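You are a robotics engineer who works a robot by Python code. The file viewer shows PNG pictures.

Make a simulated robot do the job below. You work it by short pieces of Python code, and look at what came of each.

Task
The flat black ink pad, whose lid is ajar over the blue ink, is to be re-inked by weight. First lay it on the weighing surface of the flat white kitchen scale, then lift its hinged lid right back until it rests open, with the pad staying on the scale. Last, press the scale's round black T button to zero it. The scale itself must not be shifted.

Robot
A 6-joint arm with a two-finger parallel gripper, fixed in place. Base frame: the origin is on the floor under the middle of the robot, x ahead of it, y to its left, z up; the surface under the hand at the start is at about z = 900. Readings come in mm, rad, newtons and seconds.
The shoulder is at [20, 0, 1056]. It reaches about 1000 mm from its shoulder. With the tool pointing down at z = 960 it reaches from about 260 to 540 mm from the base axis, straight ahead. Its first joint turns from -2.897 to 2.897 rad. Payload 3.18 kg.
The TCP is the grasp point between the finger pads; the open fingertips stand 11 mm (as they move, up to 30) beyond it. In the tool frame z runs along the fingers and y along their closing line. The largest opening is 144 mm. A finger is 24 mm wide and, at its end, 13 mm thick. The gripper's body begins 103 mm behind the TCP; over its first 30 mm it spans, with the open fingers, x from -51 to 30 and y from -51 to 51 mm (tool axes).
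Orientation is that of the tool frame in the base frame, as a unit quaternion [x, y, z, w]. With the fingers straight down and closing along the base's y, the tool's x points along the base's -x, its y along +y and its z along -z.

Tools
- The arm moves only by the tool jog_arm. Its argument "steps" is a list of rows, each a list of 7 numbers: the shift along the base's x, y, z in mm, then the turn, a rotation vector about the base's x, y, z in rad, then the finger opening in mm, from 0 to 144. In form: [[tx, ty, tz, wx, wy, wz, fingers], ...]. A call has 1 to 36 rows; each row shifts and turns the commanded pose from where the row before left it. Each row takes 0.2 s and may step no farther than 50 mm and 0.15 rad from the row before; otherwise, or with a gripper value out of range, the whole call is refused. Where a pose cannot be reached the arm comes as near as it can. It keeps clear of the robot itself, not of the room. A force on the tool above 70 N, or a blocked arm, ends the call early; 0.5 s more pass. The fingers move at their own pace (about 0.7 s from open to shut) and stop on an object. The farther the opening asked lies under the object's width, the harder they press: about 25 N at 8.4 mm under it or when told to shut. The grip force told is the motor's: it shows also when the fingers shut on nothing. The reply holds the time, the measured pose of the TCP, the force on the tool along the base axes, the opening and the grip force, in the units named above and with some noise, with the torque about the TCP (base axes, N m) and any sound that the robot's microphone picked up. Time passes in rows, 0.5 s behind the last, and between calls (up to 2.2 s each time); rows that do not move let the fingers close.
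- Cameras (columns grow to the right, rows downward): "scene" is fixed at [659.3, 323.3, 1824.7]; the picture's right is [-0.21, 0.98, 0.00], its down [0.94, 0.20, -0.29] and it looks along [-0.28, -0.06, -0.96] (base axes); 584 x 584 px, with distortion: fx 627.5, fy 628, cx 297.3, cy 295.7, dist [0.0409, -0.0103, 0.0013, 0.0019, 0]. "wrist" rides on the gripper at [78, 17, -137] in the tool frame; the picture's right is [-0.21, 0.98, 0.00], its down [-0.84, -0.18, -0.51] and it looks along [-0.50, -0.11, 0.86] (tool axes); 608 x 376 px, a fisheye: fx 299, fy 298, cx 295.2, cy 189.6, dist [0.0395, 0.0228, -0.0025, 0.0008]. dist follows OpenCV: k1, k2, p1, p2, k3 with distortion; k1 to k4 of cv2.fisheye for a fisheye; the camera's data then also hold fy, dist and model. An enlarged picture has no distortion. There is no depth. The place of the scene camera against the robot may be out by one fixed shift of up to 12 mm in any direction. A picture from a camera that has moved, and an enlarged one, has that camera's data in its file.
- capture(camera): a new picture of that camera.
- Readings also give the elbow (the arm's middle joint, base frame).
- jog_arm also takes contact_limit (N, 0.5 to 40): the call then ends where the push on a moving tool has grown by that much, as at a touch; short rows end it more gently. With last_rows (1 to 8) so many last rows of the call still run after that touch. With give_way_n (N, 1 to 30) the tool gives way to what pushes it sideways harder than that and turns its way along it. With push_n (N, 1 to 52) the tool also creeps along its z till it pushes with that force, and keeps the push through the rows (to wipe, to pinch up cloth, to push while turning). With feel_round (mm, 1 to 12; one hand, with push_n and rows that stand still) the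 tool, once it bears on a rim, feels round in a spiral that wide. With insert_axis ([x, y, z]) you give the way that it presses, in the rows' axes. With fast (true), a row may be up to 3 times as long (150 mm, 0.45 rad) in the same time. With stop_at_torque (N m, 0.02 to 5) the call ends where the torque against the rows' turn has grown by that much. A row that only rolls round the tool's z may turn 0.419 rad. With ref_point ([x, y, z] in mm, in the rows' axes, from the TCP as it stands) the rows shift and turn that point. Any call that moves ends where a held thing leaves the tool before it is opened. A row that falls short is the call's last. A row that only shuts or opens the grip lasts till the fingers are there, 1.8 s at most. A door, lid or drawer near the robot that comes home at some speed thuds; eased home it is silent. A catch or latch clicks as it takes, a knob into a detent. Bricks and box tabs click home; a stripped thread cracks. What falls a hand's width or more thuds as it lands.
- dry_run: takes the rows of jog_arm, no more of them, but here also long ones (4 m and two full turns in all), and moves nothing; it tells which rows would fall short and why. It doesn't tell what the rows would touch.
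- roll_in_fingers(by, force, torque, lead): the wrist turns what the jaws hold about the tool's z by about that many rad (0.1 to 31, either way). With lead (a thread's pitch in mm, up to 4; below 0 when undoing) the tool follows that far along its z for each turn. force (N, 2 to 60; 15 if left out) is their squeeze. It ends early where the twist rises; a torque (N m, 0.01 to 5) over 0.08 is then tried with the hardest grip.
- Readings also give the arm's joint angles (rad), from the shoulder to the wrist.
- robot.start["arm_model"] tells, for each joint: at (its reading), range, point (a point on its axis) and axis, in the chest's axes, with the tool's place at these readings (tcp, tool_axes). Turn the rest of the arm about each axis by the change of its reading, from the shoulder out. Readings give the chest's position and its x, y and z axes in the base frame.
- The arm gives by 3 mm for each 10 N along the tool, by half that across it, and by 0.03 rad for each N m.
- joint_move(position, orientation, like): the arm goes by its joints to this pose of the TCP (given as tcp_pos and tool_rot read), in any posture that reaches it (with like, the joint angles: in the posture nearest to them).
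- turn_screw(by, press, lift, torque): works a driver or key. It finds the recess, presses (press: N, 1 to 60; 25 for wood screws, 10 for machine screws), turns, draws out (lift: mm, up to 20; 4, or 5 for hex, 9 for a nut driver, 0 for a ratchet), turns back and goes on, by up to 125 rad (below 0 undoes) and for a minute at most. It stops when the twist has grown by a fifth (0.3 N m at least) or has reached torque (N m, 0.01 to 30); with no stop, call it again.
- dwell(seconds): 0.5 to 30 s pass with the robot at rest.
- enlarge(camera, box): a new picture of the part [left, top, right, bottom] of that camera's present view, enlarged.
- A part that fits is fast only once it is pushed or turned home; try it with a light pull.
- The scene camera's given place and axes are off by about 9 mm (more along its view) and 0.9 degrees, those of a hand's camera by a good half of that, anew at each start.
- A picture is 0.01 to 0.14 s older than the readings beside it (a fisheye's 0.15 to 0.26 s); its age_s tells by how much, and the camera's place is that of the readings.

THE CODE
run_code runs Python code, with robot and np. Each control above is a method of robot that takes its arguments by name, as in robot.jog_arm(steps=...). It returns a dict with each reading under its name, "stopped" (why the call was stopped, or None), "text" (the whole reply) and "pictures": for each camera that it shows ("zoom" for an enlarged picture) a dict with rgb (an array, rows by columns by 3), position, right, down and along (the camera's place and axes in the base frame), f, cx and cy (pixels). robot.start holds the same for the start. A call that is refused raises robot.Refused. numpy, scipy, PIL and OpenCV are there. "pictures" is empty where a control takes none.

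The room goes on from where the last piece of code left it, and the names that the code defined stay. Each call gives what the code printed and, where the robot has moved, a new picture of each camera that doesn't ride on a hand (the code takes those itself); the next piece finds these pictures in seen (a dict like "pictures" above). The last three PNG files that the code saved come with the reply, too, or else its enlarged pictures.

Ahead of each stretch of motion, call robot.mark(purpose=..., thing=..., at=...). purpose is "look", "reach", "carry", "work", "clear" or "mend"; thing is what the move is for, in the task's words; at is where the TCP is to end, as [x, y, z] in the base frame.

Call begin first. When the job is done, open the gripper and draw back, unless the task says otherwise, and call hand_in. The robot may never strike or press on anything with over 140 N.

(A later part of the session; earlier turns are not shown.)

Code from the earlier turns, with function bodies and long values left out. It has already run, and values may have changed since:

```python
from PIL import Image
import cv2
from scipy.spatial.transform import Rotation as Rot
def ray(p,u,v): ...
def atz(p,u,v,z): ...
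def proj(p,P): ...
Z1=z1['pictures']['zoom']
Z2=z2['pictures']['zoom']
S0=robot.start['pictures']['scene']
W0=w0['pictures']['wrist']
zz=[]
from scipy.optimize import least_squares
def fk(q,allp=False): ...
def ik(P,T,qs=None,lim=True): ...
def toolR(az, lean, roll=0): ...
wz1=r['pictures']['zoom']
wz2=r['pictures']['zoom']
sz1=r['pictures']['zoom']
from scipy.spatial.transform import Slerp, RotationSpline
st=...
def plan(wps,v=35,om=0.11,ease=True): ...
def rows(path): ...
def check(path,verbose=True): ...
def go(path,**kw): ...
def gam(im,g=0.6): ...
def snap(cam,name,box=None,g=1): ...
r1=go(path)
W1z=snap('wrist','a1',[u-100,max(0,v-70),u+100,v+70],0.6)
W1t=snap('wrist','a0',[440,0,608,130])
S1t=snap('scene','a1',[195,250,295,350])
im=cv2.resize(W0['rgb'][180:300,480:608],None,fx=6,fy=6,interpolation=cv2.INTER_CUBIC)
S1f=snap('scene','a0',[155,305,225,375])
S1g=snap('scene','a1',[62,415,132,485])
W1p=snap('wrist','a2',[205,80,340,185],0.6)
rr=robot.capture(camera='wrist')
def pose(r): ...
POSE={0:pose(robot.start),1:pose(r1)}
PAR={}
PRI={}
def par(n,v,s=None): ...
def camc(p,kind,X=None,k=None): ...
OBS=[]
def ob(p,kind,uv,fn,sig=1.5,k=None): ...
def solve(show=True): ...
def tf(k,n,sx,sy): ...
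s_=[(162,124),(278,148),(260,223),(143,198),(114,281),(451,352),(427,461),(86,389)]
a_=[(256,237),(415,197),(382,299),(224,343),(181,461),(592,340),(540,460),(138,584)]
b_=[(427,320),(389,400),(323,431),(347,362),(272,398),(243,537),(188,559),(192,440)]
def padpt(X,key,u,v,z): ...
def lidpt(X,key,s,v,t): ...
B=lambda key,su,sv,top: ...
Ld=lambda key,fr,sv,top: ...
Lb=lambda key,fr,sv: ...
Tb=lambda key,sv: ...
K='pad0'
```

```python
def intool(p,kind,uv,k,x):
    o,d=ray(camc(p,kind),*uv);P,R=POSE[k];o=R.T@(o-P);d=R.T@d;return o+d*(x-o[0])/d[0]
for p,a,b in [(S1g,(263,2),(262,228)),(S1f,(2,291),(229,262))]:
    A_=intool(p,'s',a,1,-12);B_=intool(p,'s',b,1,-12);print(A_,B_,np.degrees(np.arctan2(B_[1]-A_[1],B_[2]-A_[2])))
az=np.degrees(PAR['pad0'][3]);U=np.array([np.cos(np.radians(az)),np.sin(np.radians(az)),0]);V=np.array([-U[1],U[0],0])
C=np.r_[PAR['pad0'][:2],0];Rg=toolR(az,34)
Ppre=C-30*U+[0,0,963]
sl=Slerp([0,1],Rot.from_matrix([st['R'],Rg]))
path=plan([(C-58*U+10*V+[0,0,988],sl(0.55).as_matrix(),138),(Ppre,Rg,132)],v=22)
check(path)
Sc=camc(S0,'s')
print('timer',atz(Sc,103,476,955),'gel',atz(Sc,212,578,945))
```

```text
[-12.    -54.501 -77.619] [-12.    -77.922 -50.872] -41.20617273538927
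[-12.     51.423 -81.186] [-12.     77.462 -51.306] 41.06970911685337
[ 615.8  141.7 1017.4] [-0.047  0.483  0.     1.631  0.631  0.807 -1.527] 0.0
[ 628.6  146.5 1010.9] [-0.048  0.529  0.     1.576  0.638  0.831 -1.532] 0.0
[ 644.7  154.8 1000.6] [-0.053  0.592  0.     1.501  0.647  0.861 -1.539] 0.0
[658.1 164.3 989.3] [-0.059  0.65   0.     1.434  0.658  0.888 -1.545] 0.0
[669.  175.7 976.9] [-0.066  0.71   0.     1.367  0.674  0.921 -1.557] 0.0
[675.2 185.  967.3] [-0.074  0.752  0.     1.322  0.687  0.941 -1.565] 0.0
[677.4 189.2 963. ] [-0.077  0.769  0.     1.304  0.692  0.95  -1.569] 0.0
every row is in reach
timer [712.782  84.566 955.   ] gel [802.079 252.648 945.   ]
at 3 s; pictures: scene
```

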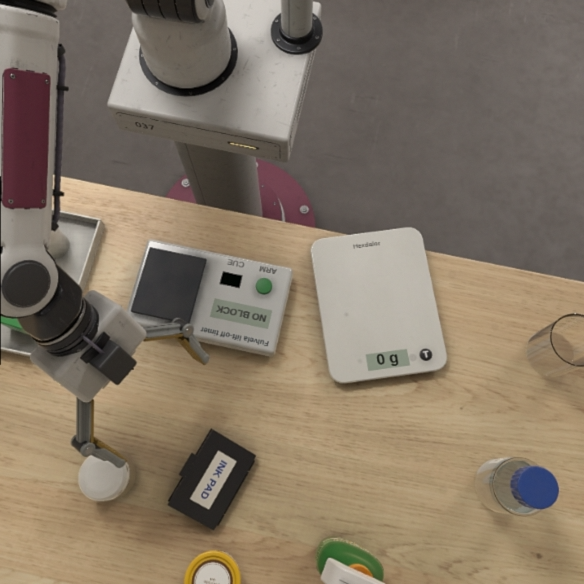

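```python
robot.mark(purpose='reach',thing='black ink pad',at=Ppre.tolist())
r2=go(path);POSE[2]=pose(r2)
W2=snap('wrist','a0')
pts=proj(camc(W2,'w'),[B('pad0',su,sv,0)(PAR) for su in (-1,1) for sv in (-1,1)]+[Ld('pad0',1,sv,1)(PAR) for sv in (-1,1)])
lo=pts.min(0)-12;hi=pts.max(0)+12
W2p=snap('wrist','a1',[lo[0],max(0,lo[1]),hi[0],hi[1]],0.6)
W2f=snap('wrist','a2',[385,105,535,255])
c=camc(W2p,'w');K='pad0'
for n,fn in dict(bfn0=B(K,-1,1,0),bfn1=B(K,-1,1,1),bff0=B(K,-1,-1,0),bff1=B(K,-1,-1,1),bbn=B(K,1,1,1),bbf=B(K,1,-1,1),ln0=Ld(K,1,1,0),ln1=Ld(K,1,1,1),lf0=Ld(K,1,-1,0),lf1=Ld(K,1,-1,1),tn=Tb(K,1),tf=Tb(K,-1)).items(): print(n,proj(c,fn(PAR)))
```

```text
time_s: 5.4
tcp_pos: [677.8, 188.7, 962.6]
tool_rot: [-0.565, 0.771, 0.173, 0.235]
contact_force: [0.0, -0.3, -0.6]
moment: [-0.02, 0.0, 0.01]
width: 132.0
grip_force: 0.2
joint angles: [-0.077, 0.77, 0.0, 1.304, 0.691, 0.949, -1.569]
elbow: [320.3, 25.5, 1311.3]
joints allow a turn about the tool's z of: [4.538, -1.396]
chest position: [0.7, 0.6, 1056.8]
chest axes: [[1.0, 0.0, 0.0], [0.0, 1.0, 0.0], [0.0, 0.0, 1.0]]
err [ 0.373 -0.516 -0.4  ] [-0.     0.001 -0.001]
bfn0 [[510.181 168.217]]
bfn1 [[521.203 203.139]]
bff0 [[ 45.976 269.53 ]]
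bff1 [[ 44.492 304.729]]
bbn [[503.781 383.62 ]]
bbf [[151.129 450.162]]
ln0 [[553.108 334.688]]
ln1 [[557.634 359.126]]
lf0 [[ 53.411 431.692]]
lf1 [[ 57.178 454.541]]
tn [[370.926 387.913]]
tf [[217.219 417.365]]
at 5 s; pictures: scene, a0.png, a1.png, a2.png
```

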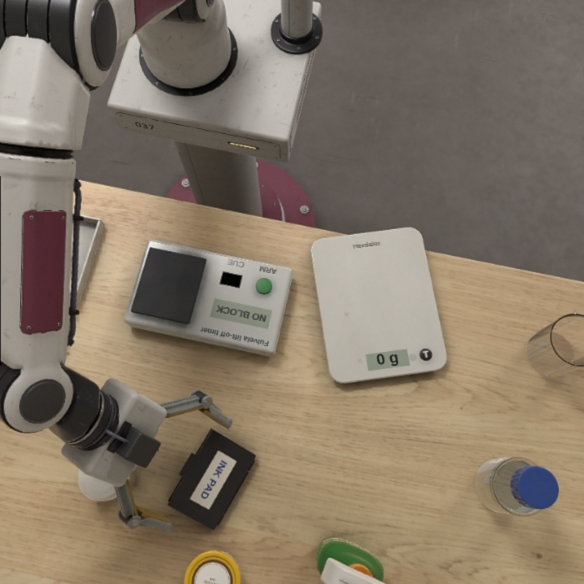

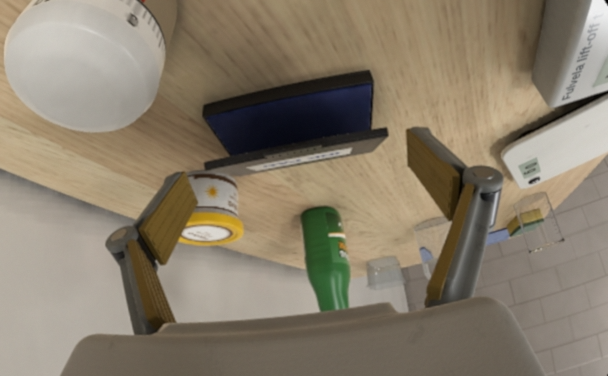

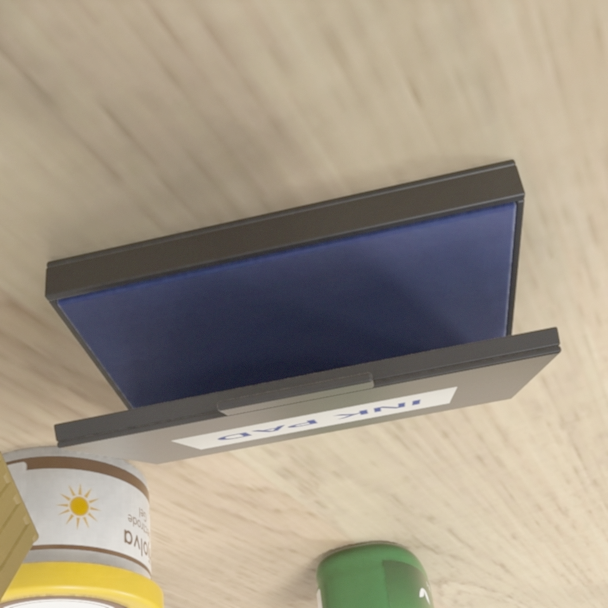

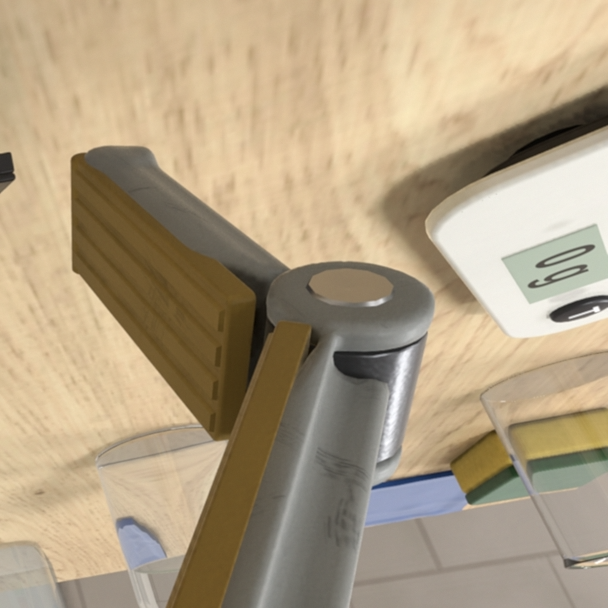

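```python
par('e2',np.zeros(6),[.5,.5,.5,.002,.002,.002])
for uv,fn,sg in [((513,159),B(K,-1,1,0),2),((525,195),B(K,-1,1,1),2),((48,262),B(K,-1,-1,0),2),((45,298),B(K,-1,-1,1),2),((556,327),Ld(K,1,1,0),2),((561,350),Ld(K,1,1,1),2),((54,425),Ld(K,1,-1,0),2),((58,448),Ld(K,1,-1,1),2),((511,399),Ld(K,0,1,1),2),((457,387),Lb(K,1,1),1.5),((449,403),Lb(K,0,1),1.5),((203,449),Lb(K,0,-1),2),((172,440),Lb(K,1,-1),2),((373,380),Tb(K,1),4),((218,409),Tb(K,-1),4)]:
    ob(W2p,'w',uv,fn,sg,2)
par('zs',920)
for i,(a,b) in enumerate([((249,444),(596,224)),((257,493),(502,258)),((384,477),(529,303))]):
    par(f'D{i}',atz(Z2,*a,920)[:2]);fn=lambda X,i=i:np.r_[X[f'D{i}'],X['zs']]
    ob(Z2,'s',a,fn,1);ob(W2f,'w',b,fn,1.5,2)
solve()
print(intool(W2f,'w',(350,285),2,13.1),intool(wz1,'w',(395,296),0,13.1))
print(intool(W2f,'w',(72,155),2,12.2),intool(wz1,'w',(68,151),0,12.2))
W2s=snap('wrist','a0',[495,85,608,198])
S2z=snap('scene','a1',[110,380,280,550])
S2T=snap('scene','a2',[365,305,455,395])
```

```text
rms 0.3515629906277018 []
sr [-0.017  0.002 -0.004] +- [0.004 0.004 0.002]
st [ 5.23   2.317 15.599] +- [3.22  3.225 2.018]
wr [-0.003 -0.009 -0.007] +- [0.003 0.002 0.002]
wt [ 1.329  2.316 -3.617] +- [0.462 0.767 0.856]
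e0 [-0.157 -0.079 -0.066 -0.     0.     0.001] +- [0.478 0.458 0.475 0.002 0.002 0.002]
e1 [-0.657 -0.229  0.094 -0.     0.004  0.001] +- [0.502 0.417 0.398 0.002 0.002 0.002]
pin [ 13.181  87.324 -49.554] +- [0.523 0.405 1.131]
tip [12.266 72.81  11.194] +- [0.332 0.336 0.927]
zt [932.432] +- [1.148]
L0 [401.781 163.799] +- [0.522 0.571]
L1 [401.679 193.269] +- [0.535 0.608]
L2 [421.521 193.541] +- [0.52  0.619]
L3 [421.672 163.785] +- [0.504 0.573]
L4 [444.193 162.029] +- [0.488 0.584]
L5 [444.012 247.609] +- [0.545 0.725]
L6 [472.057 247.95 ] +- [0.528 0.744]
L7 [472.294 161.899] +- [0.477 0.602]
dim [110.67   72.329  10.924   5.179] +- [0.438 0.593 0.421 0.282]
pad0 [686.197 217.506 896.107   1.265   0.424] +- [0.62  0.888 1.233 0.003 0.006]
hb [2.985 0.387] +- [1.36  1.074]
lab [35.319 20.818 51.175] +- [0.168 0.495 0.532]
tab [16.143  8.946  0.097] +- [0.284 0.585 0.5  ]
e2 [ 0.25   0.435  0.117  0.001 -0.001 -0.003] +- [0.443 0.454 0.432 0.002 0.002 0.002]
zs [914.802] +- [1.528]
D0 [474.3   392.234] +- [0.785 1.162]
D1 [496.502 400.214] +- [0.751 1.197]
D2 [476.227 456.634] +- [0.873 1.363]
[ 13.1    81.464 -42.984] [ 13.1    87.125 -49.916]
[12.2   67.206 18.   ] [12.2   73.074 11.498]
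at 5 s; pictures: a0.png, a1.png, a2.png
```

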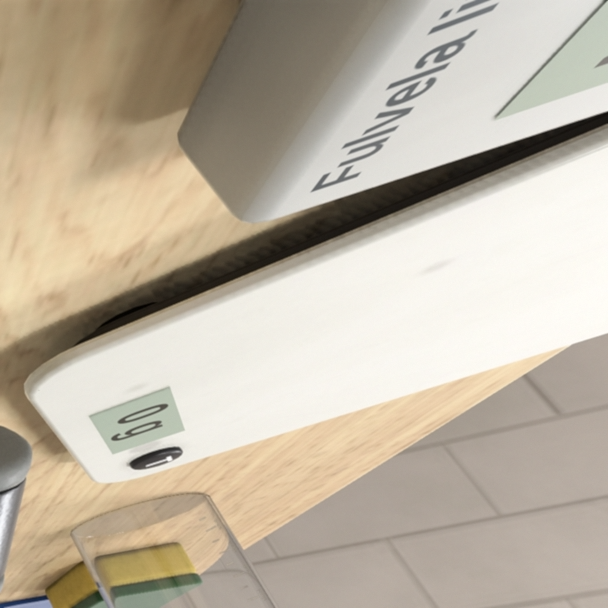

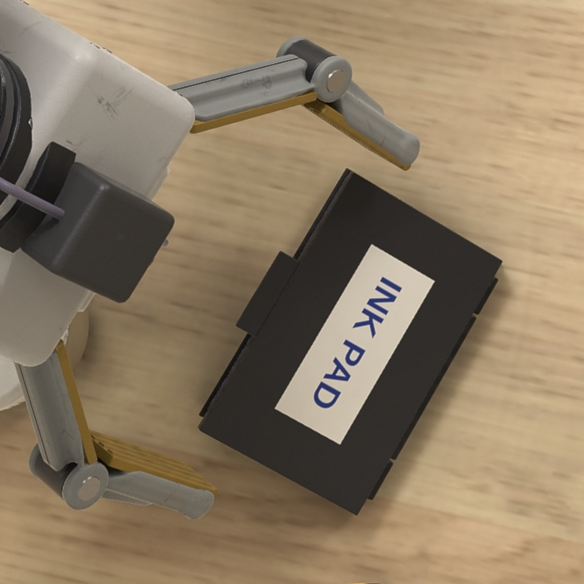

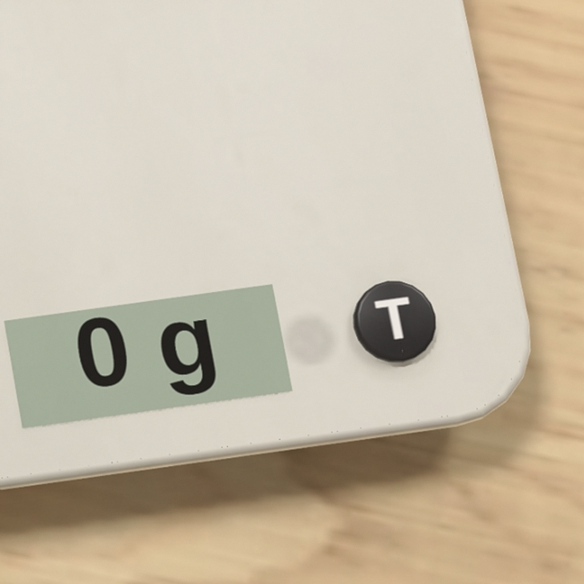

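```python
C=np.r_[PAR['pad0'][:2],0]
Pg=C-5*U+[0,0,927.8]
robot.mark(purpose='reach',thing='black ink pad',at=Pg.tolist())
r3=go(plan([(Pg,Rg,122)],v=14));POSE[3]=pose(r3)
def padsnap(key,name,g=0.6):
    W=robot.capture(camera='wrist')['pictures']['wrist']
    pts=proj(camc(W,'w'),[B(key,su,sv,0)(PAR) for su in (-1,1) for sv in (-1,1)]+[Ld(key,1,sv,1)(PAR) for sv in (-1,1)])
    lo=np.maximum(pts.min(0)-14,0);hi=np.minimum(pts.max(0)+14,[608,376])
    return snap('wrist',name,[lo[0],lo[1],hi[0],hi[1]],g)
def predict(p,K,kind='w'):
    c=camc(p,kind)
    for n,fn in dict(bfn0=B(K,-1,1,0),bfn1=B(K,-1,1,1),bff0=B(K,-1,-1,0),bff1=B(K,-1,-1,1),bbn=B(K,1,1,1),bbf=B(K,1,-1,1),ln0=Ld(K,1,1,0),ln1=Ld(K,1,1,1),lf0=Ld(K,1,-1,0),lf1=Ld(K,1,-1,1),tn=Tb(K,1),tf=Tb(K,-1)).items(): print(n,proj(c,fn(PAR)).round(1))
W3p=padsnap('pad0','a0')
W3f=snap('wrist','a1',[375,100,525,250]);W3g=snap('wrist','a2',[95,150,235,290])
predict(W3p,'pad0')
```

```text
time_s: 7.0
tcp_pos: [685.7, 213.2, 927.8]
tool_rot: [-0.566, 0.771, 0.174, 0.235]
contact_force: [0.3, -0.1, -0.8]
moment: [0.01, -0.01, -0.01]
width: 122.1
grip_force: 0.1
joint angles: [-0.113, 0.838, 0.0, 1.279, 0.712, 0.897, -1.574]
elbow: [336.3, 37.6, 1291.4]
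joints allow a turn about the tool's z of: [4.538, -1.396]
chest position: [0.7, 0.6, 1056.8]
chest axes: [[1.0, 0.0, 0.0], [0.0, 1.0, 0.0], [0.0, 0.0, 1.0]]
err [1.003 0.464 0.   ] [0.001 0.002 0.001]
bfn0 [[506.3 167.8]]
bfn1 [[519.  204.1]]
bff0 [[ 47.7 266.4]]
bff1 [[ 44.6 302.8]]
bbn [[488.2 364.3]]
bbf [[159.7 423.7]]
ln0 [[554.3 339.7]]
ln1 [[558.9 364.5]]
lf0 [[ 50.7 431.9]]
lf1 [[ 54.4 454.6]]
tn [[369.1 396.5]]
tf [[211.9 424.6]]
at 7 s; pictures: scene, a0.png, a1.png, a2.png
```

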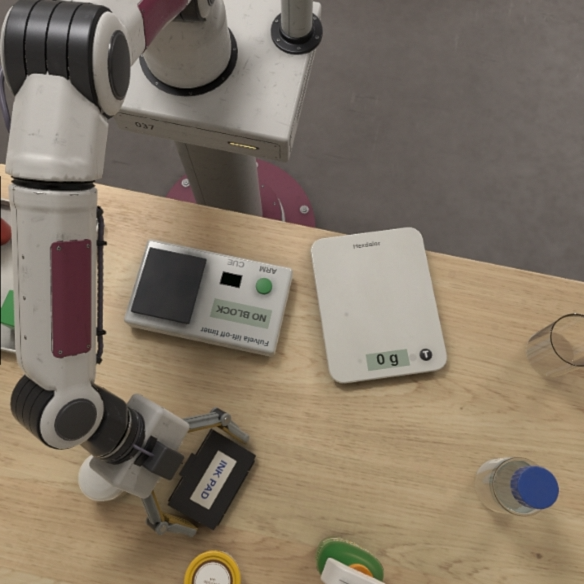

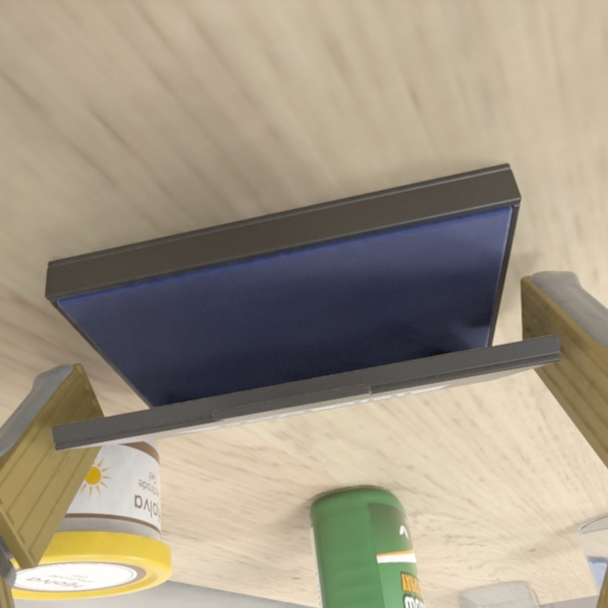

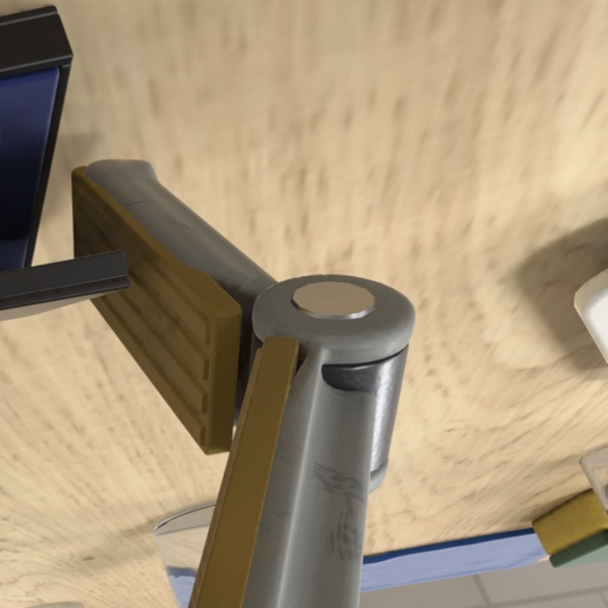

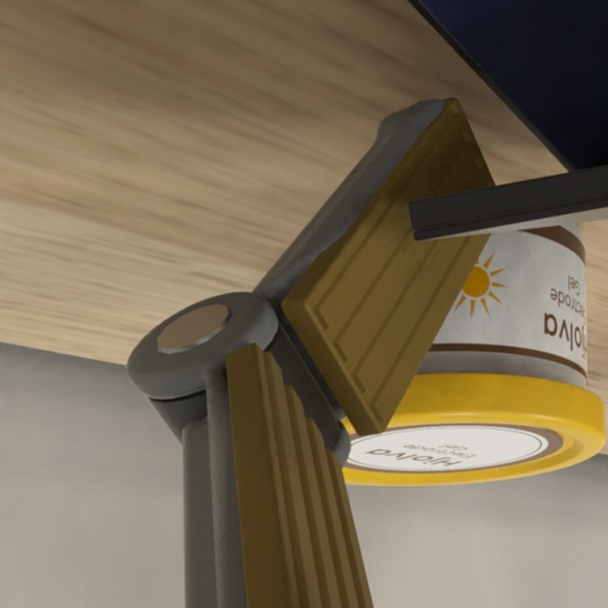

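```python
par('e3',np.zeros(6),[.5,.5,.5,.002,.002,.002])
for uv,fn,sg in [((508,163),B(K,-1,1,0),2),((521,200),B(K,-1,1,1),2),((49,261),B(K,-1,-1,0),2),((45,298),B(K,-1,-1,1),2),((557,335),Ld(K,1,1,0),2),((561,360),Ld(K,1,1,1),2),((52,426),Ld(K,1,-1,0),2),((56,450),Ld(K,1,-1,1),2),((371,390),Tb(K,1),4),((212,419),Tb(K,-1),4)]:
    ob(W3p,'w',uv,fn,sg,3)
solve(['pad0','dim','wr','wt','zs'])
for p,uv in [(W3f,(73,168)),(W3g,(455,98))]:
    t=intool(p,'w',uv,3,12.2);w=POSE[3][0]+POSE[3][1]@t;print(t,w,(w-C)@U,(w-C)@V)
print(intool(W3f,'w',(334,298),3,13.1),intool(W3g,'w',(194,327),3,13.1))
```

```text
rms 0.3461454542929705 []
wr [-0.002 -0.009 -0.007] +- [0.003 0.002 0.002]
wt [ 1.319  2.482 -3.434] +- [0.45  0.755 0.839]
dim [110.639  72.274  11.002   5.218] +- [0.415 0.573 0.345 0.236]
pad0 [685.998 217.365 895.68    1.265   0.425] +- [0.529 0.836 1.107 0.003 0.006]
zs [914.171] +- [1.375]
[12.2   62.493 22.688] [626.777 234.354 902.312] -1.7591228519460718 61.73736493059051
[ 12.2   -63.81   22.097] [747.207 196.28  902.513] -1.9391188879313144 -64.56693823150971
[ 13.1    76.803 -39.351] [ 13.1   -77.98  -39.509]
at 7 s; pictures: none, as the robot has not moved
```

```python
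Pg=st['P']+1.2*V+[0,0,-1.2]
robot.mark(purpose='reach',thing='black ink pad',at=Pg.tolist())
r4=go([(Pg,Rg,116),(Pg,Rg,110),(Pg,Rg,103),(Pg,Rg,103),(Pg,Rg,103)]);POSE[4]=pose(r4)
W4p=padsnap('pad0','a0');S4=snap('scene','a1',[130,400,280,550],0.7)
predict(W4p,'pad0')
```

```text
time_s: 8.2
tcp_pos: [684.8, 213.4, 925.4]
tool_rot: [-0.566, 0.771, 0.174, 0.235]
contact_force: [0.2, -1.0, -0.1]
mean force: [-0.01, 0.03, 0.22]
moment: [0.01, -0.04, -0.01]
width: 109.9
grip_force: 19.2
joint angles: [-0.113, 0.836, 0.0, 1.286, 0.716, 0.894, -1.578]
elbow: [336.3, 37.6, 1291.4]
joints allow a turn about the tool's z of: [4.538, -1.396]
chest position: [0.7, 0.6, 1056.8]
chest axes: [[1.0, 0.0, 0.0], [0.0, 1.0, 0.0], [0.0, 0.0, 1.0]]
err [ 1.248  0.304 -1.2  ] [0.001 0.002 0.001]
bfn0 [[506.3 166.7]]
bfn1 [[519.1 203.2]]
bff0 [[ 48.  265.3]]
bff1 [[ 44.7 302. ]]
bbn [[488.5 363.4]]
bbf [[160.8 422.6]]
ln0 [[554.4 338.8]]
ln1 [[559.1 363.8]]
lf0 [[ 50.6 431. ]]
lf1 [[ 54.4 453.9]]
tn [[369.1 395.4]]
tf [[211.4 423.6]]
at 8 s; pictures: scene, a0.png, a1.png
```

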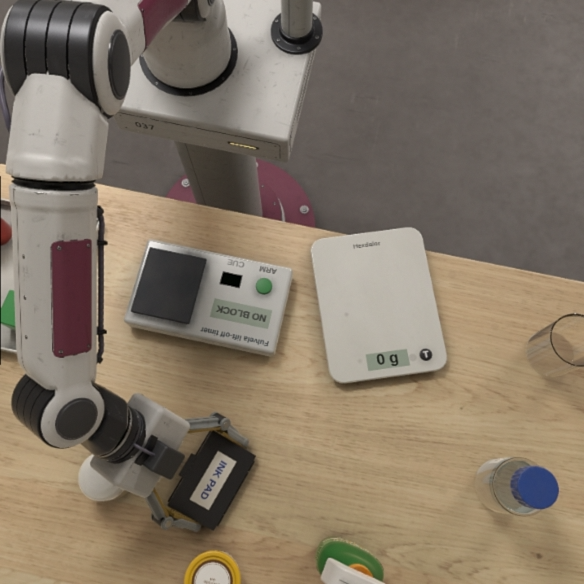

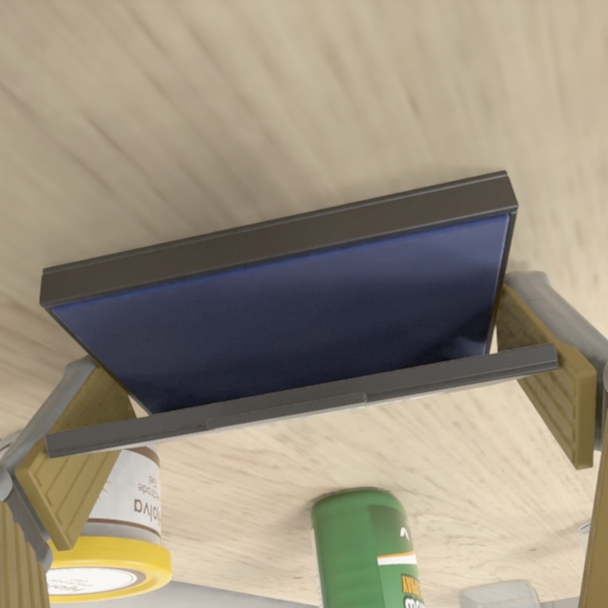

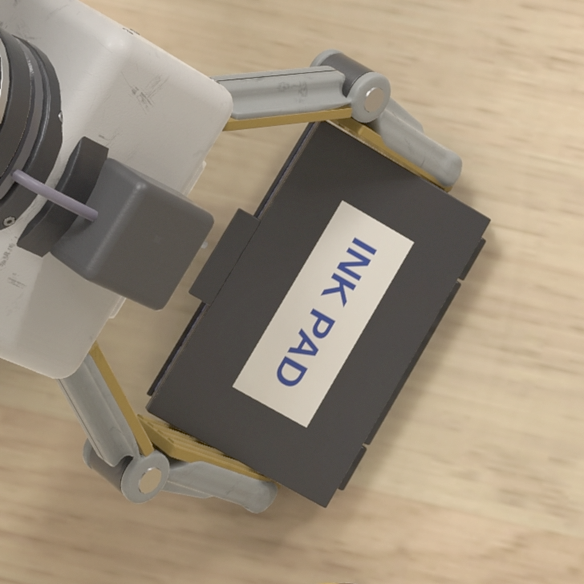

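```python
Z2c=camc(Z2,'s');zs=PAR['zs'][0]
cs=np.array([atz(Z2c,u,v,zs) for u,v in [(77,92),(414,49),(505,482),(143,535)]]);print(cs)
SC=cs.mean(0);A=(cs[2]+cs[3]-cs[0]-cs[1]);print(np.linalg.norm(A)/2,np.linalg.norm(cs[1]-cs[0]));A/=np.linalg.norm(A);Bv=np.array([-A[1],A[0],0]);print(SC,np.degrees(np.arctan2(A[1],A[0])))
TB=atz(camc(S2T,'s'),394,320,zs+2.5);print('T',TB,(TB-SC)@A,(TB-SC)@Bv)
print('glass',atz(camc(S0,'s'),555,355,896),atz(camc(S0,'s'),550,340,1000),'bottle',atz(camc(S0,'s'),503,483,896))
for az_ in (72,90,100,110):
  U_=np.array([np.cos(np.radians(az_)),np.sin(np.radians(az_)),0])
  c=SC-15*A-22*U_
  print(az_,'place',ik(c-5*U_+[0,0,30],toolR(az_,34),st['q'],lim=False)[0],ik(c-5*U_+[0,0,75],toolR(az_,34),st['q'],lim=False)[0])
  for lean in (34,42):
    R_=toolR(az_,lean);out=[]
    for th in (20,60,90,120,150,180):
        cor=c+U_*(39-66*np.cos(np.radians(th)))+[0,0,11+66*np.sin(np.radians(th))]
        q,e=ik(cor-R_@[-12,0,25],R_,st['q'],lim=False);out.append(q[4:].round(2).tolist())
    print('  ',lean,out)
```

```text
[[319.721 276.818 914.171]
 [261.467 435.592 914.171]
 [466.409 512.181 914.171]
 [526.776 352.14  914.171]]
219.55506529262863 169.12365631123046
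[393.593 394.183 914.171] 20.23983712174761
T [456.144 475.959 916.671] 86.97917900667176 55.087338946358585
glass [411.559 662.873 896.   ] [ 421.108  616.385 1000.   ] bottle [606.186 611.07  896.   ]
72 place [-0.629  0.305  0.     2.233  1.279  0.35  -1.803] [-0.629  0.216  0.     2.184  0.968  0.41  -1.469]
   34 [[1.21, 0.39, -1.79], [0.95, 0.43, -1.46], [0.85, 0.43, -1.31], [0.82, 0.41, -1.25], [0.89, 0.37, -1.3], [1.06, 0.32, -1.47]]
   42 [[1.7, 0.48, -2.34], [1.48, 0.45, -2.03], [1.4, 0.42, -1.89], [1.42, 0.39, -1.87], [1.54, 0.36, -1.98], [1.76, 0.36, -2.2]]
90 place [-0.535  0.38   0.     2.102  1.04   0.592 -1.905] [-0.535  0.3    0.     2.056  0.896  0.663 -1.728]
   34 [[0.98, 0.65, -1.92], [0.88, 0.69, -1.73], [0.84, 0.68, -1.63], [0.85, 0.64, -1.58], [0.9, 0.59, -1.6], [0.99, 0.54, -1.7]]
   42 [[1.24, 0.72, -2.24], [1.16, 0.72, -2.05], [1.14, 0.7, -1.96], [1.17, 0.65, -1.93], [1.25, 0.61, -1.99], [1.37, 0.58, -2.11]]
100 place [-0.506  0.432  0.     2.009  0.929  0.721 -1.965] [-0.506  0.357  0.     1.964  0.831  0.798 -1.831]
   34 [[0.87, 0.79, -1.99], [0.82, 0.82, -1.84], [0.8, 0.81, -1.75], [0.81, 0.77, -1.71], [0.86, 0.71, -1.72], [0.93, 0.66, -1.8]]
   42 [[1.07, 0.85, -2.22], [1.03, 0.86, -2.08], [1.03, 0.84, -2.0], [1.06, 0.79, -1.98], [1.13, 0.74, -2.02], [1.21, 0.7, -2.12]]
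110 place [-0.49   0.489  0.     1.905  0.83   0.848 -2.027] [-0.49   0.419  0.     1.861  0.764  0.928 -1.922]
   34 [[0.78, 0.92, -2.05], [0.75, 0.95, -1.93], [0.75, 0.94, -1.85], [0.77, 0.89, -1.82], [0.81, 0.83, -1.83], [0.87, 0.77, -1.9]]
   42 [[0.93, 0.98, -2.23], [0.92, 1.0, -2.12], [0.93, 0.98, -2.05], [0.96, 0.93, -2.03], [1.02, 0.87, -2.06], [1.08, 0.82, -2.14]]
at 8 s; pictures: none, as the robot has not moved
```

```python
az1=106.;U1=np.array([np.cos(np.radians(az1)),np.sin(np.radians(az1)),0]);V1=np.array([-U1[1],U1[0],0])
c1=SC-18*A-18*U1;R1=toolR(az1,34)
Ph=c1-5*U1+[0,0,30+14]
path=plan([([676,214,953],Rg,103),([620,245,990],toolR(az+4,34),103),([430,345,992],toolR(az1-6,34),103),(Ph+[6,-2,16],toolR(az1-.5,34),103),(Ph,R1,103)],v=28)
check(path)
```

```text
[682.  213.2 935.4] [-0.115  0.818  0.     1.295  0.711  0.898 -1.57 ] 0.0
[676.1 214.  952.9] [-0.117  0.783  0.     1.309  0.701  0.913 -1.551] 0.0
[659.9 221.3 971.6] [-0.13   0.732  0.     1.348  0.695  0.929 -1.552] 0.0
[636.8 235.2 986. ] [-0.156  0.673  0.     1.416  0.699  0.922 -1.558] 0.0
[613.8 248.4 990.2] [-0.182  0.629  0.     1.484  0.711  0.908 -1.584] 0.0
[590.9 260.8 990.7] [-0.206  0.598  0.     1.539  0.723  0.905 -1.627] 0.0
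[567.1 273.7 991.1] [-0.233  0.567  0.     1.594  0.734  0.901 -1.667] 0.0
[542.7 286.9 991.4] [-0.264  0.537  0.     1.648  0.745  0.896 -1.704] 0.0
[517.9 300.1 991.7] [-0.296  0.508  0.     1.698  0.755  0.891 -1.738] 0.0
[493.  313.2 991.8] [-0.331  0.481  0.     1.745  0.764  0.886 -1.768] 0.0
[468.3 326.  991.9] [-0.368  0.457  0.     1.787  0.771  0.882 -1.795] 0.0
[444.  338.1 992. ] [-0.405  0.434  0.     1.825  0.778  0.878 -1.82 ] 0.0
[419.7 350.  990.7] [-0.444  0.416  0.     1.861  0.786  0.873 -1.846] 0.0
[395.1 361.4 979.7] [-0.485  0.413  0.     1.906  0.808  0.851 -1.894] 0.0
[385.4 365.2 966.9] [-0.501  0.426  0.     1.931  0.831  0.83  -1.938] 0.0
[383.  365.8 958.2] [-0.504  0.438  0.     1.943  0.848  0.814 -1.962] 0.0
every row is in reach
at 8 s; pictures: scene
```

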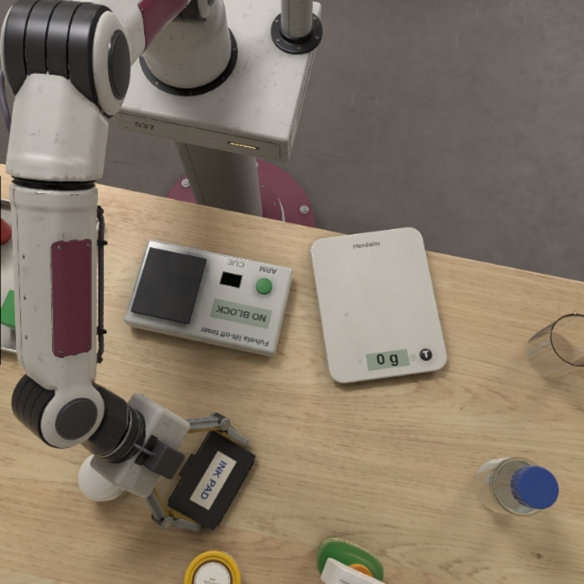

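```python
robot.mark(purpose='carry',thing='black ink pad',at=(Ph-[0,0,14]).tolist())
r5=go(path);POSE[5]=pose(r5)
W5=snap('wrist','a0',g=0.8)
PAR['pad1']=np.r_[c1[:2],zs+14,np.radians(az1),PAR['pad0'][4]]
W5p=padsnap('pad1','a1');predict(W5p,'pad1')
S5=snap('scene','a2',[285,210,475,400])
del PAR['pad1']
```

```text
time_s: 12.0
tcp_pos: [384.5, 365.7, 959.6]
tool_rot: [0.764, -0.576, -0.233, -0.175]
contact_force: [0.6, 0.1, -1.6]
moment: [-0.01, -0.02, -0.01]
width: 109.9
grip_force: 19.0
joint angles: [-0.503, 0.442, 0.0, 1.937, 0.843, 0.819, -1.96]
elbow: [194.6, 96.4, 1397.2]
joints allow a turn about the tool's z of: [4.887, -1.047]
chest position: [0.7, 0.6, 1056.8]
chest axes: [[1.0, 0.0, 0.0], [0.0, 1.0, 0.0], [0.0, 0.0, 1.0]]
err [ 1.456 -0.147  1.429] [-0.002  0.    -0.   ]
bfn0 [[506.2 166.4]]
bfn1 [[519.1 203.4]]
bff0 [[ 45.3 264.1]]
bff1 [[ 42.2 301.2]]
bbn [[486.8 361.4]]
bbf [[156.1 420.3]]
ln0 [[554.6 340. ]]
ln1 [[559.3 365.2]]
lf0 [[ 48.4 431. ]]
lf1 [[ 52.1 454. ]]
tn [[368.8 396.9]]
tf [[210.5 424.7]]
at 12 s; pictures: scene, a0.png, a1.png, a2.png
```

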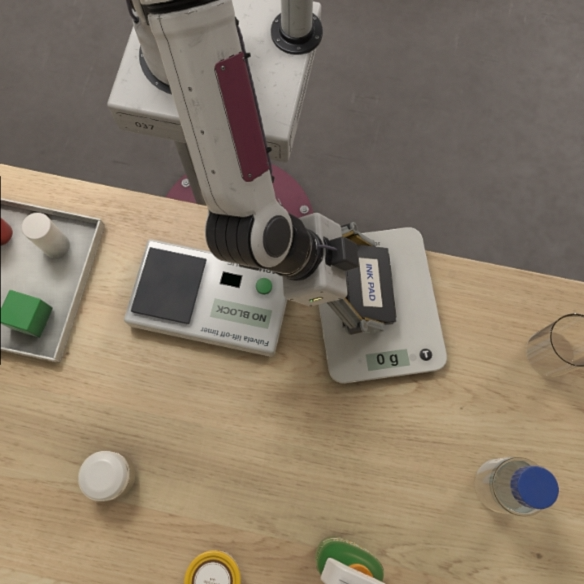

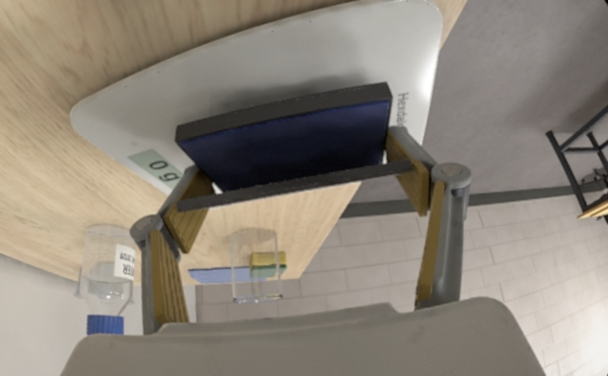

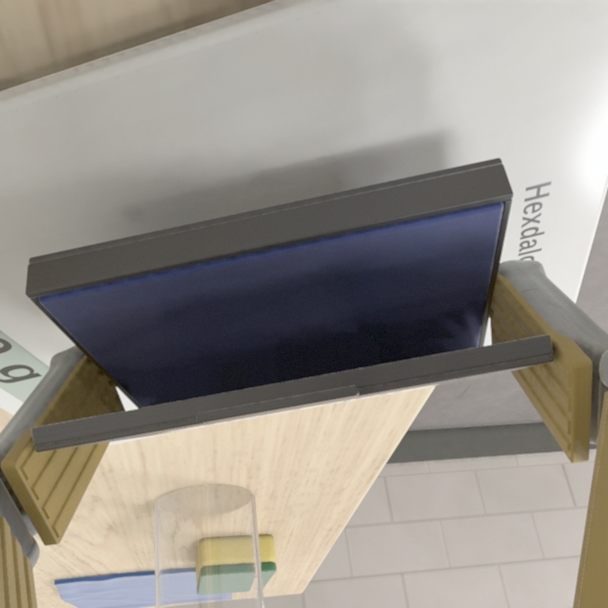

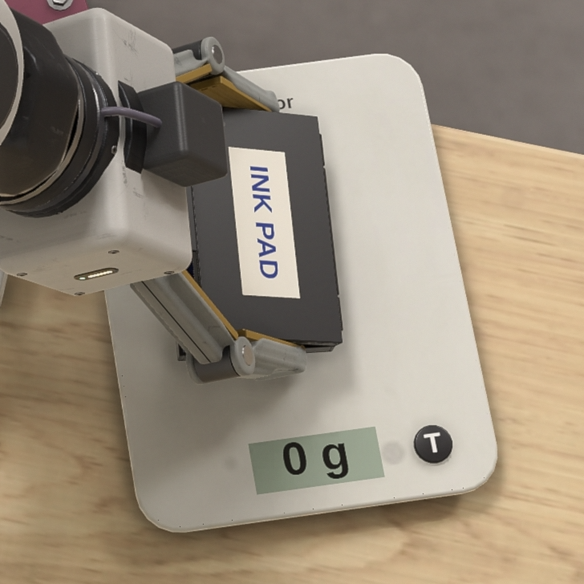

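```python
P0=st['P'].copy()
r6=go([(P0+[0,0,-d],R1,103) for d in (4,8,11,13,14.5,16,17.5)],contact_limit=2.5);POSE[6]=pose(r6)
S6=snap('scene','a0',[285,210,475,400]);W6=snap('wrist','a1',[150,60,420,230],0.7)
```

```text
time_s: 13.9
tcp_pos: [384.7, 364.9, 945.5]
tool_rot: [0.764, -0.575, -0.235, -0.174]
contact_force: [0.5, -0.2, 0.1]
moment: [0.03, 0.03, 0.0]
width: 109.9
grip_force: 18.7
joint angles: [-0.501, 0.464, 0.0, 1.95, 0.869, 0.796, -1.997]
elbow: [204.8, 100.1, 1389.2]
joints allow a turn about the tool's z of: [4.887, -0.873]
chest position: [0.7, 0.6, 1056.8]
chest axes: [[1.0, 0.0, 0.0], [0.0, 1.0, 0.0], [0.0, 0.0, 1.0]]
stopped in row 7: the force on the tool changed by as much as was asked; the commanded pose now lies on the row's line, as far along as the tool got
at 14 s; pictures: scene, a0.png, a1.png
```

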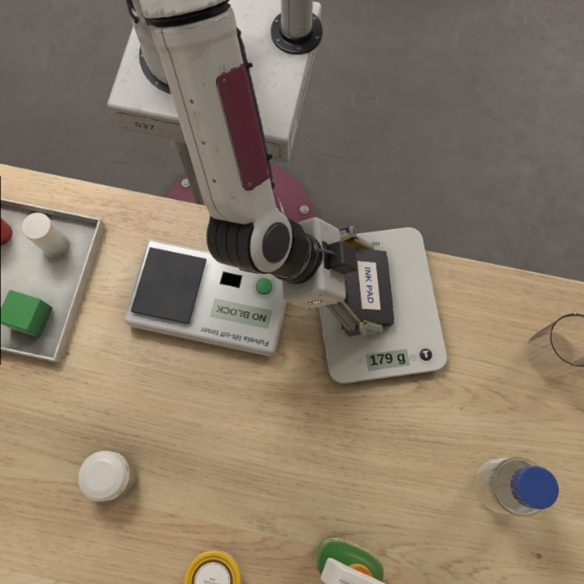

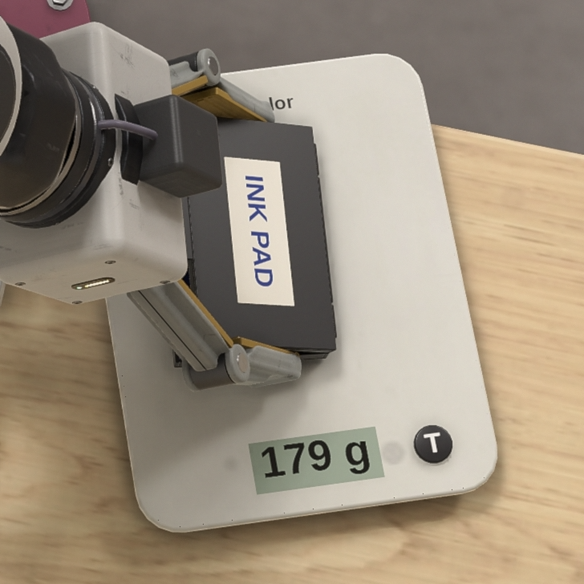

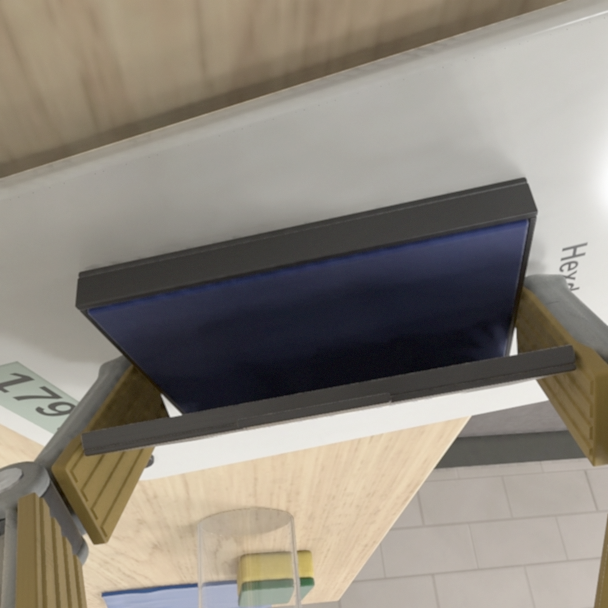

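```python
st['P']=np.r_[P0[:2],r6['tcp_pos'][2]];st['R']=R1
zs=915.5;c1=np.r_[np.array(r6['tcp_pos'][:2])+4.5*U1[:2],zs]
R2=toolR(az1,38)
Pb=c1-63*U1+[0,0,51];Ps=st['P'].copy()
robot.mark(purpose='clear',thing='black ink pad',at=Ps.tolist())
r=go([(Ps,R1,126)])
if r['width']>122:
    robot.mark(purpose='reach',thing='hinged lid of the ink pad',at=Pb.tolist())
    path=plan([(Pb,R2,126)],v=22)+[(Pb,R2,0)]
    r7=go(path);POSE[7]=pose(r7)
    par('pad1',np.r_[c1,np.radians(az1),PAR['pad0'][4]])
    W7=snap('wrist','a0',g=0.8)
    W7p=padsnap('pad1','a1');predict(W7p,'pad1')
    S7=snap('scene','a2',[300,230,420,350],0.7);predict(S7,'pad1','s')
```

```text
time_s: 14.7
tcp_pos: [384.6, 364.9, 945.5]
tool_rot: [0.764, -0.575, -0.235, -0.174]
contact_force: [-0.4, -0.9, 0.2]
mean force: [0.16, 0.05, 0.18]
moment: [-0.03, 0.0, 0.01]
width: 126.2
grip_force: 0.1
joint angles: [-0.501, 0.464, 0.0, 1.95, 0.869, 0.796, -1.997]
elbow: [204.8, 100.1, 1389.2]
joints allow a turn about the tool's z of: [4.887, -0.873]
chest position: [0.7, 0.6, 1056.8]
chest axes: [[1.0, 0.0, 0.0], [0.0, 1.0, 0.0], [0.0, 0.0, 1.0]]
err [ 1.556 -0.947  0.   ] [-0.001  0.004  0.003]
time_s: 17.4
tcp_pos: [401.4, 308.5, 966.7]
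tool_rot: [0.754, -0.569, -0.261, -0.197]
contact_force: [0.4, 0.6, 0.3]
moment: [0.01, 0.02, -0.02]
width: 0.2
grip_force: 19.7
joint angles: [-0.339, 0.426, 0.0, 1.977, 0.888, 0.918, -2.135]
elbow: [206.5, 66.1, 1398.3]
joints allow a turn about the tool's z of: [5.061, -0.873]
chest position: [0.7, 0.6, 1056.8]
chest axes: [[1.0, 0.0, 0.0], [0.0, 1.0, 0.0], [0.0, 0.0, 1.0]]
err [ 0.575 -0.166  0.2  ] [ 0.003  0.001 -0.001]
bfn0 [[510.3 164.8]]
bfn1 [[521.2 205.4]]
bff0 [[ 51.3 257.4]]
bff1 [[ 52.4 297.3]]
bbn [[498.6 335.2]]
bbf [[145.3 398.5]]
ln0 [[550.6 341.7]]
ln1 [[554.6 365.3]]
lf0 [[ 67.3 427.3]]
lf1 [[ 71.6 449.3]]
tn [[376.7 398.6]]
tf [[228.9 424.3]]
bfn0 [[168.6 135.4]]
bfn1 [[170.8 123.6]]
bff0 [[198.2 484.9]]
bff1 [[200.8 476.7]]
bbn [[406.3 109.6]]
bbf [[444.1 461.6]]
ln0 [[199.3  87.4]]
ln1 [[207.7  81.4]]
lf0 [[231.3 451.3]]
lf1 [[240.2 446.9]]
tn [[191.4 205.9]]
tf [[200.7 313.1]]
at 17 s; pictures: scene, a0.png, a1.png, a2.png
```

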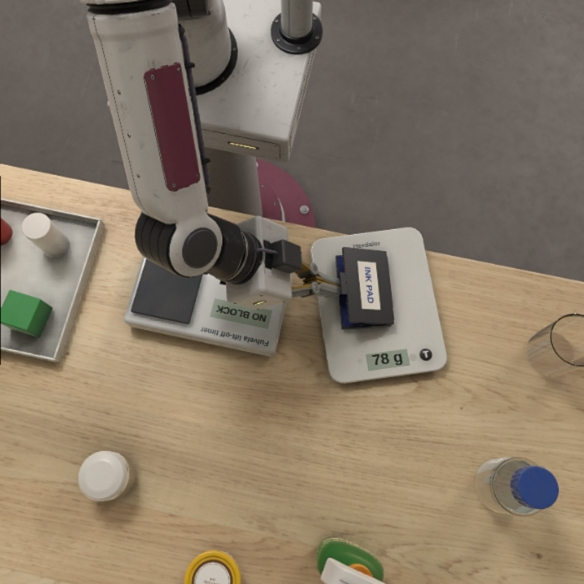

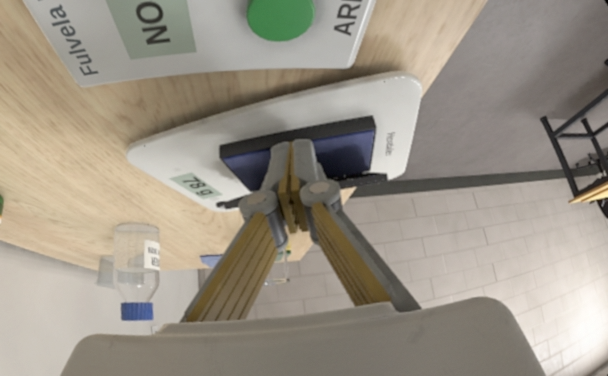

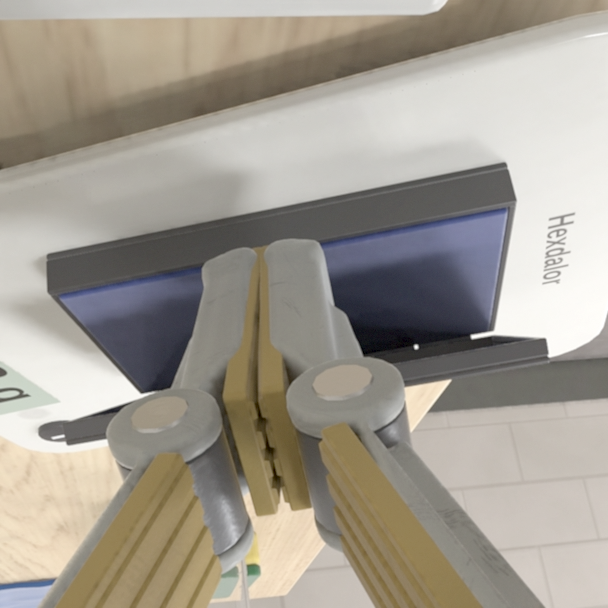

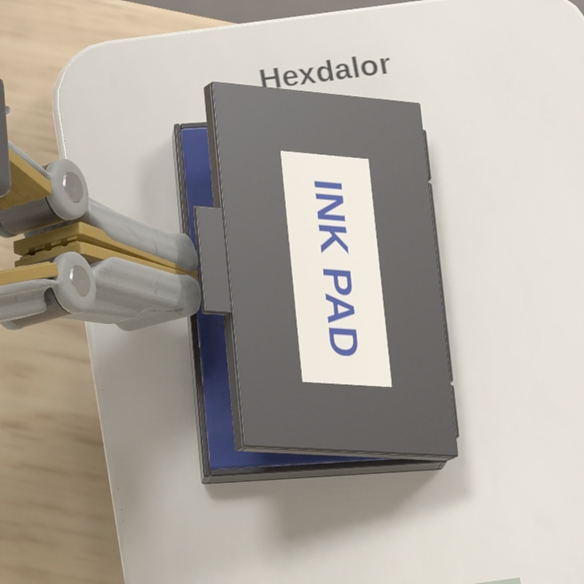

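```python
K='pad1';par('e7',np.zeros(6),[.5,.5,.5,.002,.002,.002])
for uv,fn,sg in [((506,162),B(K,-1,1,0),2),((517,203),B(K,-1,1,1),2),((47,253),B(K,-1,-1,0),2),((48,293),B(K,-1,-1,1),2),((495,333),B(K,1,1,1),2),((546,338),Ld(K,1,1,0),2),((550,362),Ld(K,1,1,1),2),((63,423),Ld(K,1,-1,0),2),((67,446),Ld(K,1,-1,1),2)]:
    ob(W7p,'w',uv,fn,sg,7)
for uv,fn,sg in [((174,123),B(K,-1,1,1),2),((202,485),B(K,-1,-1,0),2),((212,82),Ld(K,1,1,1),2),((421,102),Ld(K,0,1,1),2),((457,456),Ld(K,0,-1,1),2),((244,446),Ld(K,1,-1,1),2),((280,151),Lb(K,1,1),1.5),((368,158),Lb(K,0,1),1.5),((392,387),Lb(K,0,-1),1.5),((302,382),Lb(K,1,-1),1.5),((196,206),Tb(K,1),2),((205,313),Tb(K,-1),2)]:
    ob(S7,'s',uv,fn,sg)
par('pinc',[13,14,-33]);par('tipc',[12.2,0,28],[.4,.5,20])
ob(W7p,'w',(342,381),tf(7,'pinc',1,1),3);ob(W7p,'w',(160,413),tf(7,'pinc',1,-1),3)
ob(S7,'s',(72,187),tf(7,'pinc',-1,1),3);ob(S7,'s',(80,280),tf(7,'pinc',-1,-1),3)
ob(W7p,'w',(260,247),tf(7,'tipc',1,1),3);ob(S7,'s',(199,275),tf(7,'tipc',-1,1),4)
solve(['pad1','pad0','dim','hb','tab','pinc','tipc','zs','wr','wt','sr','st','e7'])
c1=PAR['pad1'][:3].copy();a=PAR['pad1'][3];U1=np.array([np.cos(a),np.sin(a),0]);V1=np.array([-U1[1],U1[0],0])
loc=lambda P:np.array([(P-c1)@U1,(P-c1)@V1,P[2]-c1[2]])
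print('upper',loc(tf(7,'tipc',-1,1)(PAR)),'lower',loc(tf(7,'tipc',1,1)(PAR)),'tab',loc(Tb(K,0)(PAR)),'lip',loc(Ld(K,1,0,0)(PAR)))
```

```text
rms 0.406035464997272 []
sr [-0.016  0.002 -0.005] +- [0.003 0.003 0.002]
st [ 5.306  3.616 17.677] +- [2.749 2.539 1.339]
wr [-0.003 -0.009 -0.007] +- [0.003 0.002 0.002]
wt [ 1.801  2.166 -3.134] +- [0.419 0.672 0.785]
dim [110.513  72.079  11.033   5.252] +- [0.334 0.462 0.286 0.208]
pad0 [685.65  217.23  895.7     1.266   0.424] +- [0.478 0.776 1.067 0.002 0.005]
hb [2.737 0.202] +- [1.143 0.79 ]
tab [16.141  8.875  0.2  ] +- [0.22  0.442 0.385]
zs [914.244] +- [1.333]
pad1 [383.172 369.66  914.786   1.85    0.425] +- [0.571 0.827 1.141 0.003 0.006]
e7 [-0.479  0.337  0.142  0.001  0.     0.002] +- [0.467 0.451 0.496 0.002 0.002 0.002]
pinc [ 14.946  13.346 -33.462] +- [1.13  0.41  1.956]
tipc [12.307 -0.38  30.665] +- [0.392 0.441 1.815]
upper [-35.183  -1.103  35.421] lower [-54.529  -1.087  20.203] tab [-35.481   0.     50.138] lip [-29.476  -0.     41.878]
at 17 s; pictures: none, as the robot has not moved
```

```python
Hh=np.array([38.8,11.2]);tz=np.array([np.sin(np.radians(38)),-np.cos(np.radians(38))])
def lp(th,s,t):
    th=np.radians(th);return Hh+s*np.array([-np.cos(th),np.sin(th)])+t*np.array([np.sin(th),np.cos(th)])
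def Qof(th):
    if th<=33: return lp(th,83.7,3)+19*tz
    if th<=72: return lp(th,74.8,0)+9.6*tz
    return lp(th,65.8,3.3)
def tcpQ(Q,R,corner=-12.3): return c1+U1*Q[0]+np.array([0,0,Q[1]])-R@np.array([corner,0,30])+1.0*V1
path=[(tcpQ(np.array([-30,33.5]),R2),R2,0)]+[(tcpQ(Qof(t),R2),R2,0) for t in (24,27,31,36,42,48,54,60,66,72)]
for p in path: print(loc(p[0]+R2@[-12.3,0,30]),ik(p[0],p[1],st['q'],lim=False)[0])
print(robot.dry_run(steps=rows(path))['text'])
for t in (80,90,100,110,120,140): print(t,ik(tcpQ(Qof(t),R2),R2,st['q'],lim=False)[0])
```

```text
[-30.    1.   33.5] [-0.353  0.426  0.     1.983  0.894  0.907 -2.131]
[-24.746   1.     33.012] [-0.365  0.428  0.     1.982  0.899  0.901 -2.126]
[-22.718   1.     36.9  ] [-0.369  0.421  0.     1.977  0.894  0.905 -2.113]
[-19.702   1.     41.908] [-0.376  0.414  0.     1.972  0.889  0.91  -2.096]
[-15.804   1.     47.601] [-0.384  0.405  0.     1.965  0.883  0.915 -2.076]
[-10.877   1.     53.686] [-0.395  0.396  0.     1.957  0.877  0.92  -2.053]
[-5.341  1.    59.222] [-0.407  0.389  0.     1.948  0.872  0.923 -2.031]
[ 0.744  1.    64.15 ] [-0.421  0.383  0.     1.94   0.868  0.925 -2.01 ]
[ 7.31   1.    68.414] [-0.435  0.379  0.     1.932  0.866  0.925 -1.989]
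[14.286  1.    71.968] [-0.45   0.376  0.     1.924  0.864  0.924 -1.97 ]
[21.596  1.    74.774] [-0.466  0.374  0.     1.916  0.863  0.921 -1.951]
every row is in reach
80 [-0.485  0.375  0.     1.908  0.864  0.914 -1.933]
90 [-0.509  0.38   0.     1.899  0.868  0.903 -1.913]
100 [-0.533  0.388  0.     1.891  0.875  0.889 -1.899]
110 [-0.556  0.399  0.     1.885  0.884  0.873 -1.89 ]
120 [-0.577  0.413  0.     1.881  0.896  0.854 -1.887]
140 [-0.61   0.447  0.     1.88   0.928  0.815 -1.901]
at 17 s; pictures: scene
```

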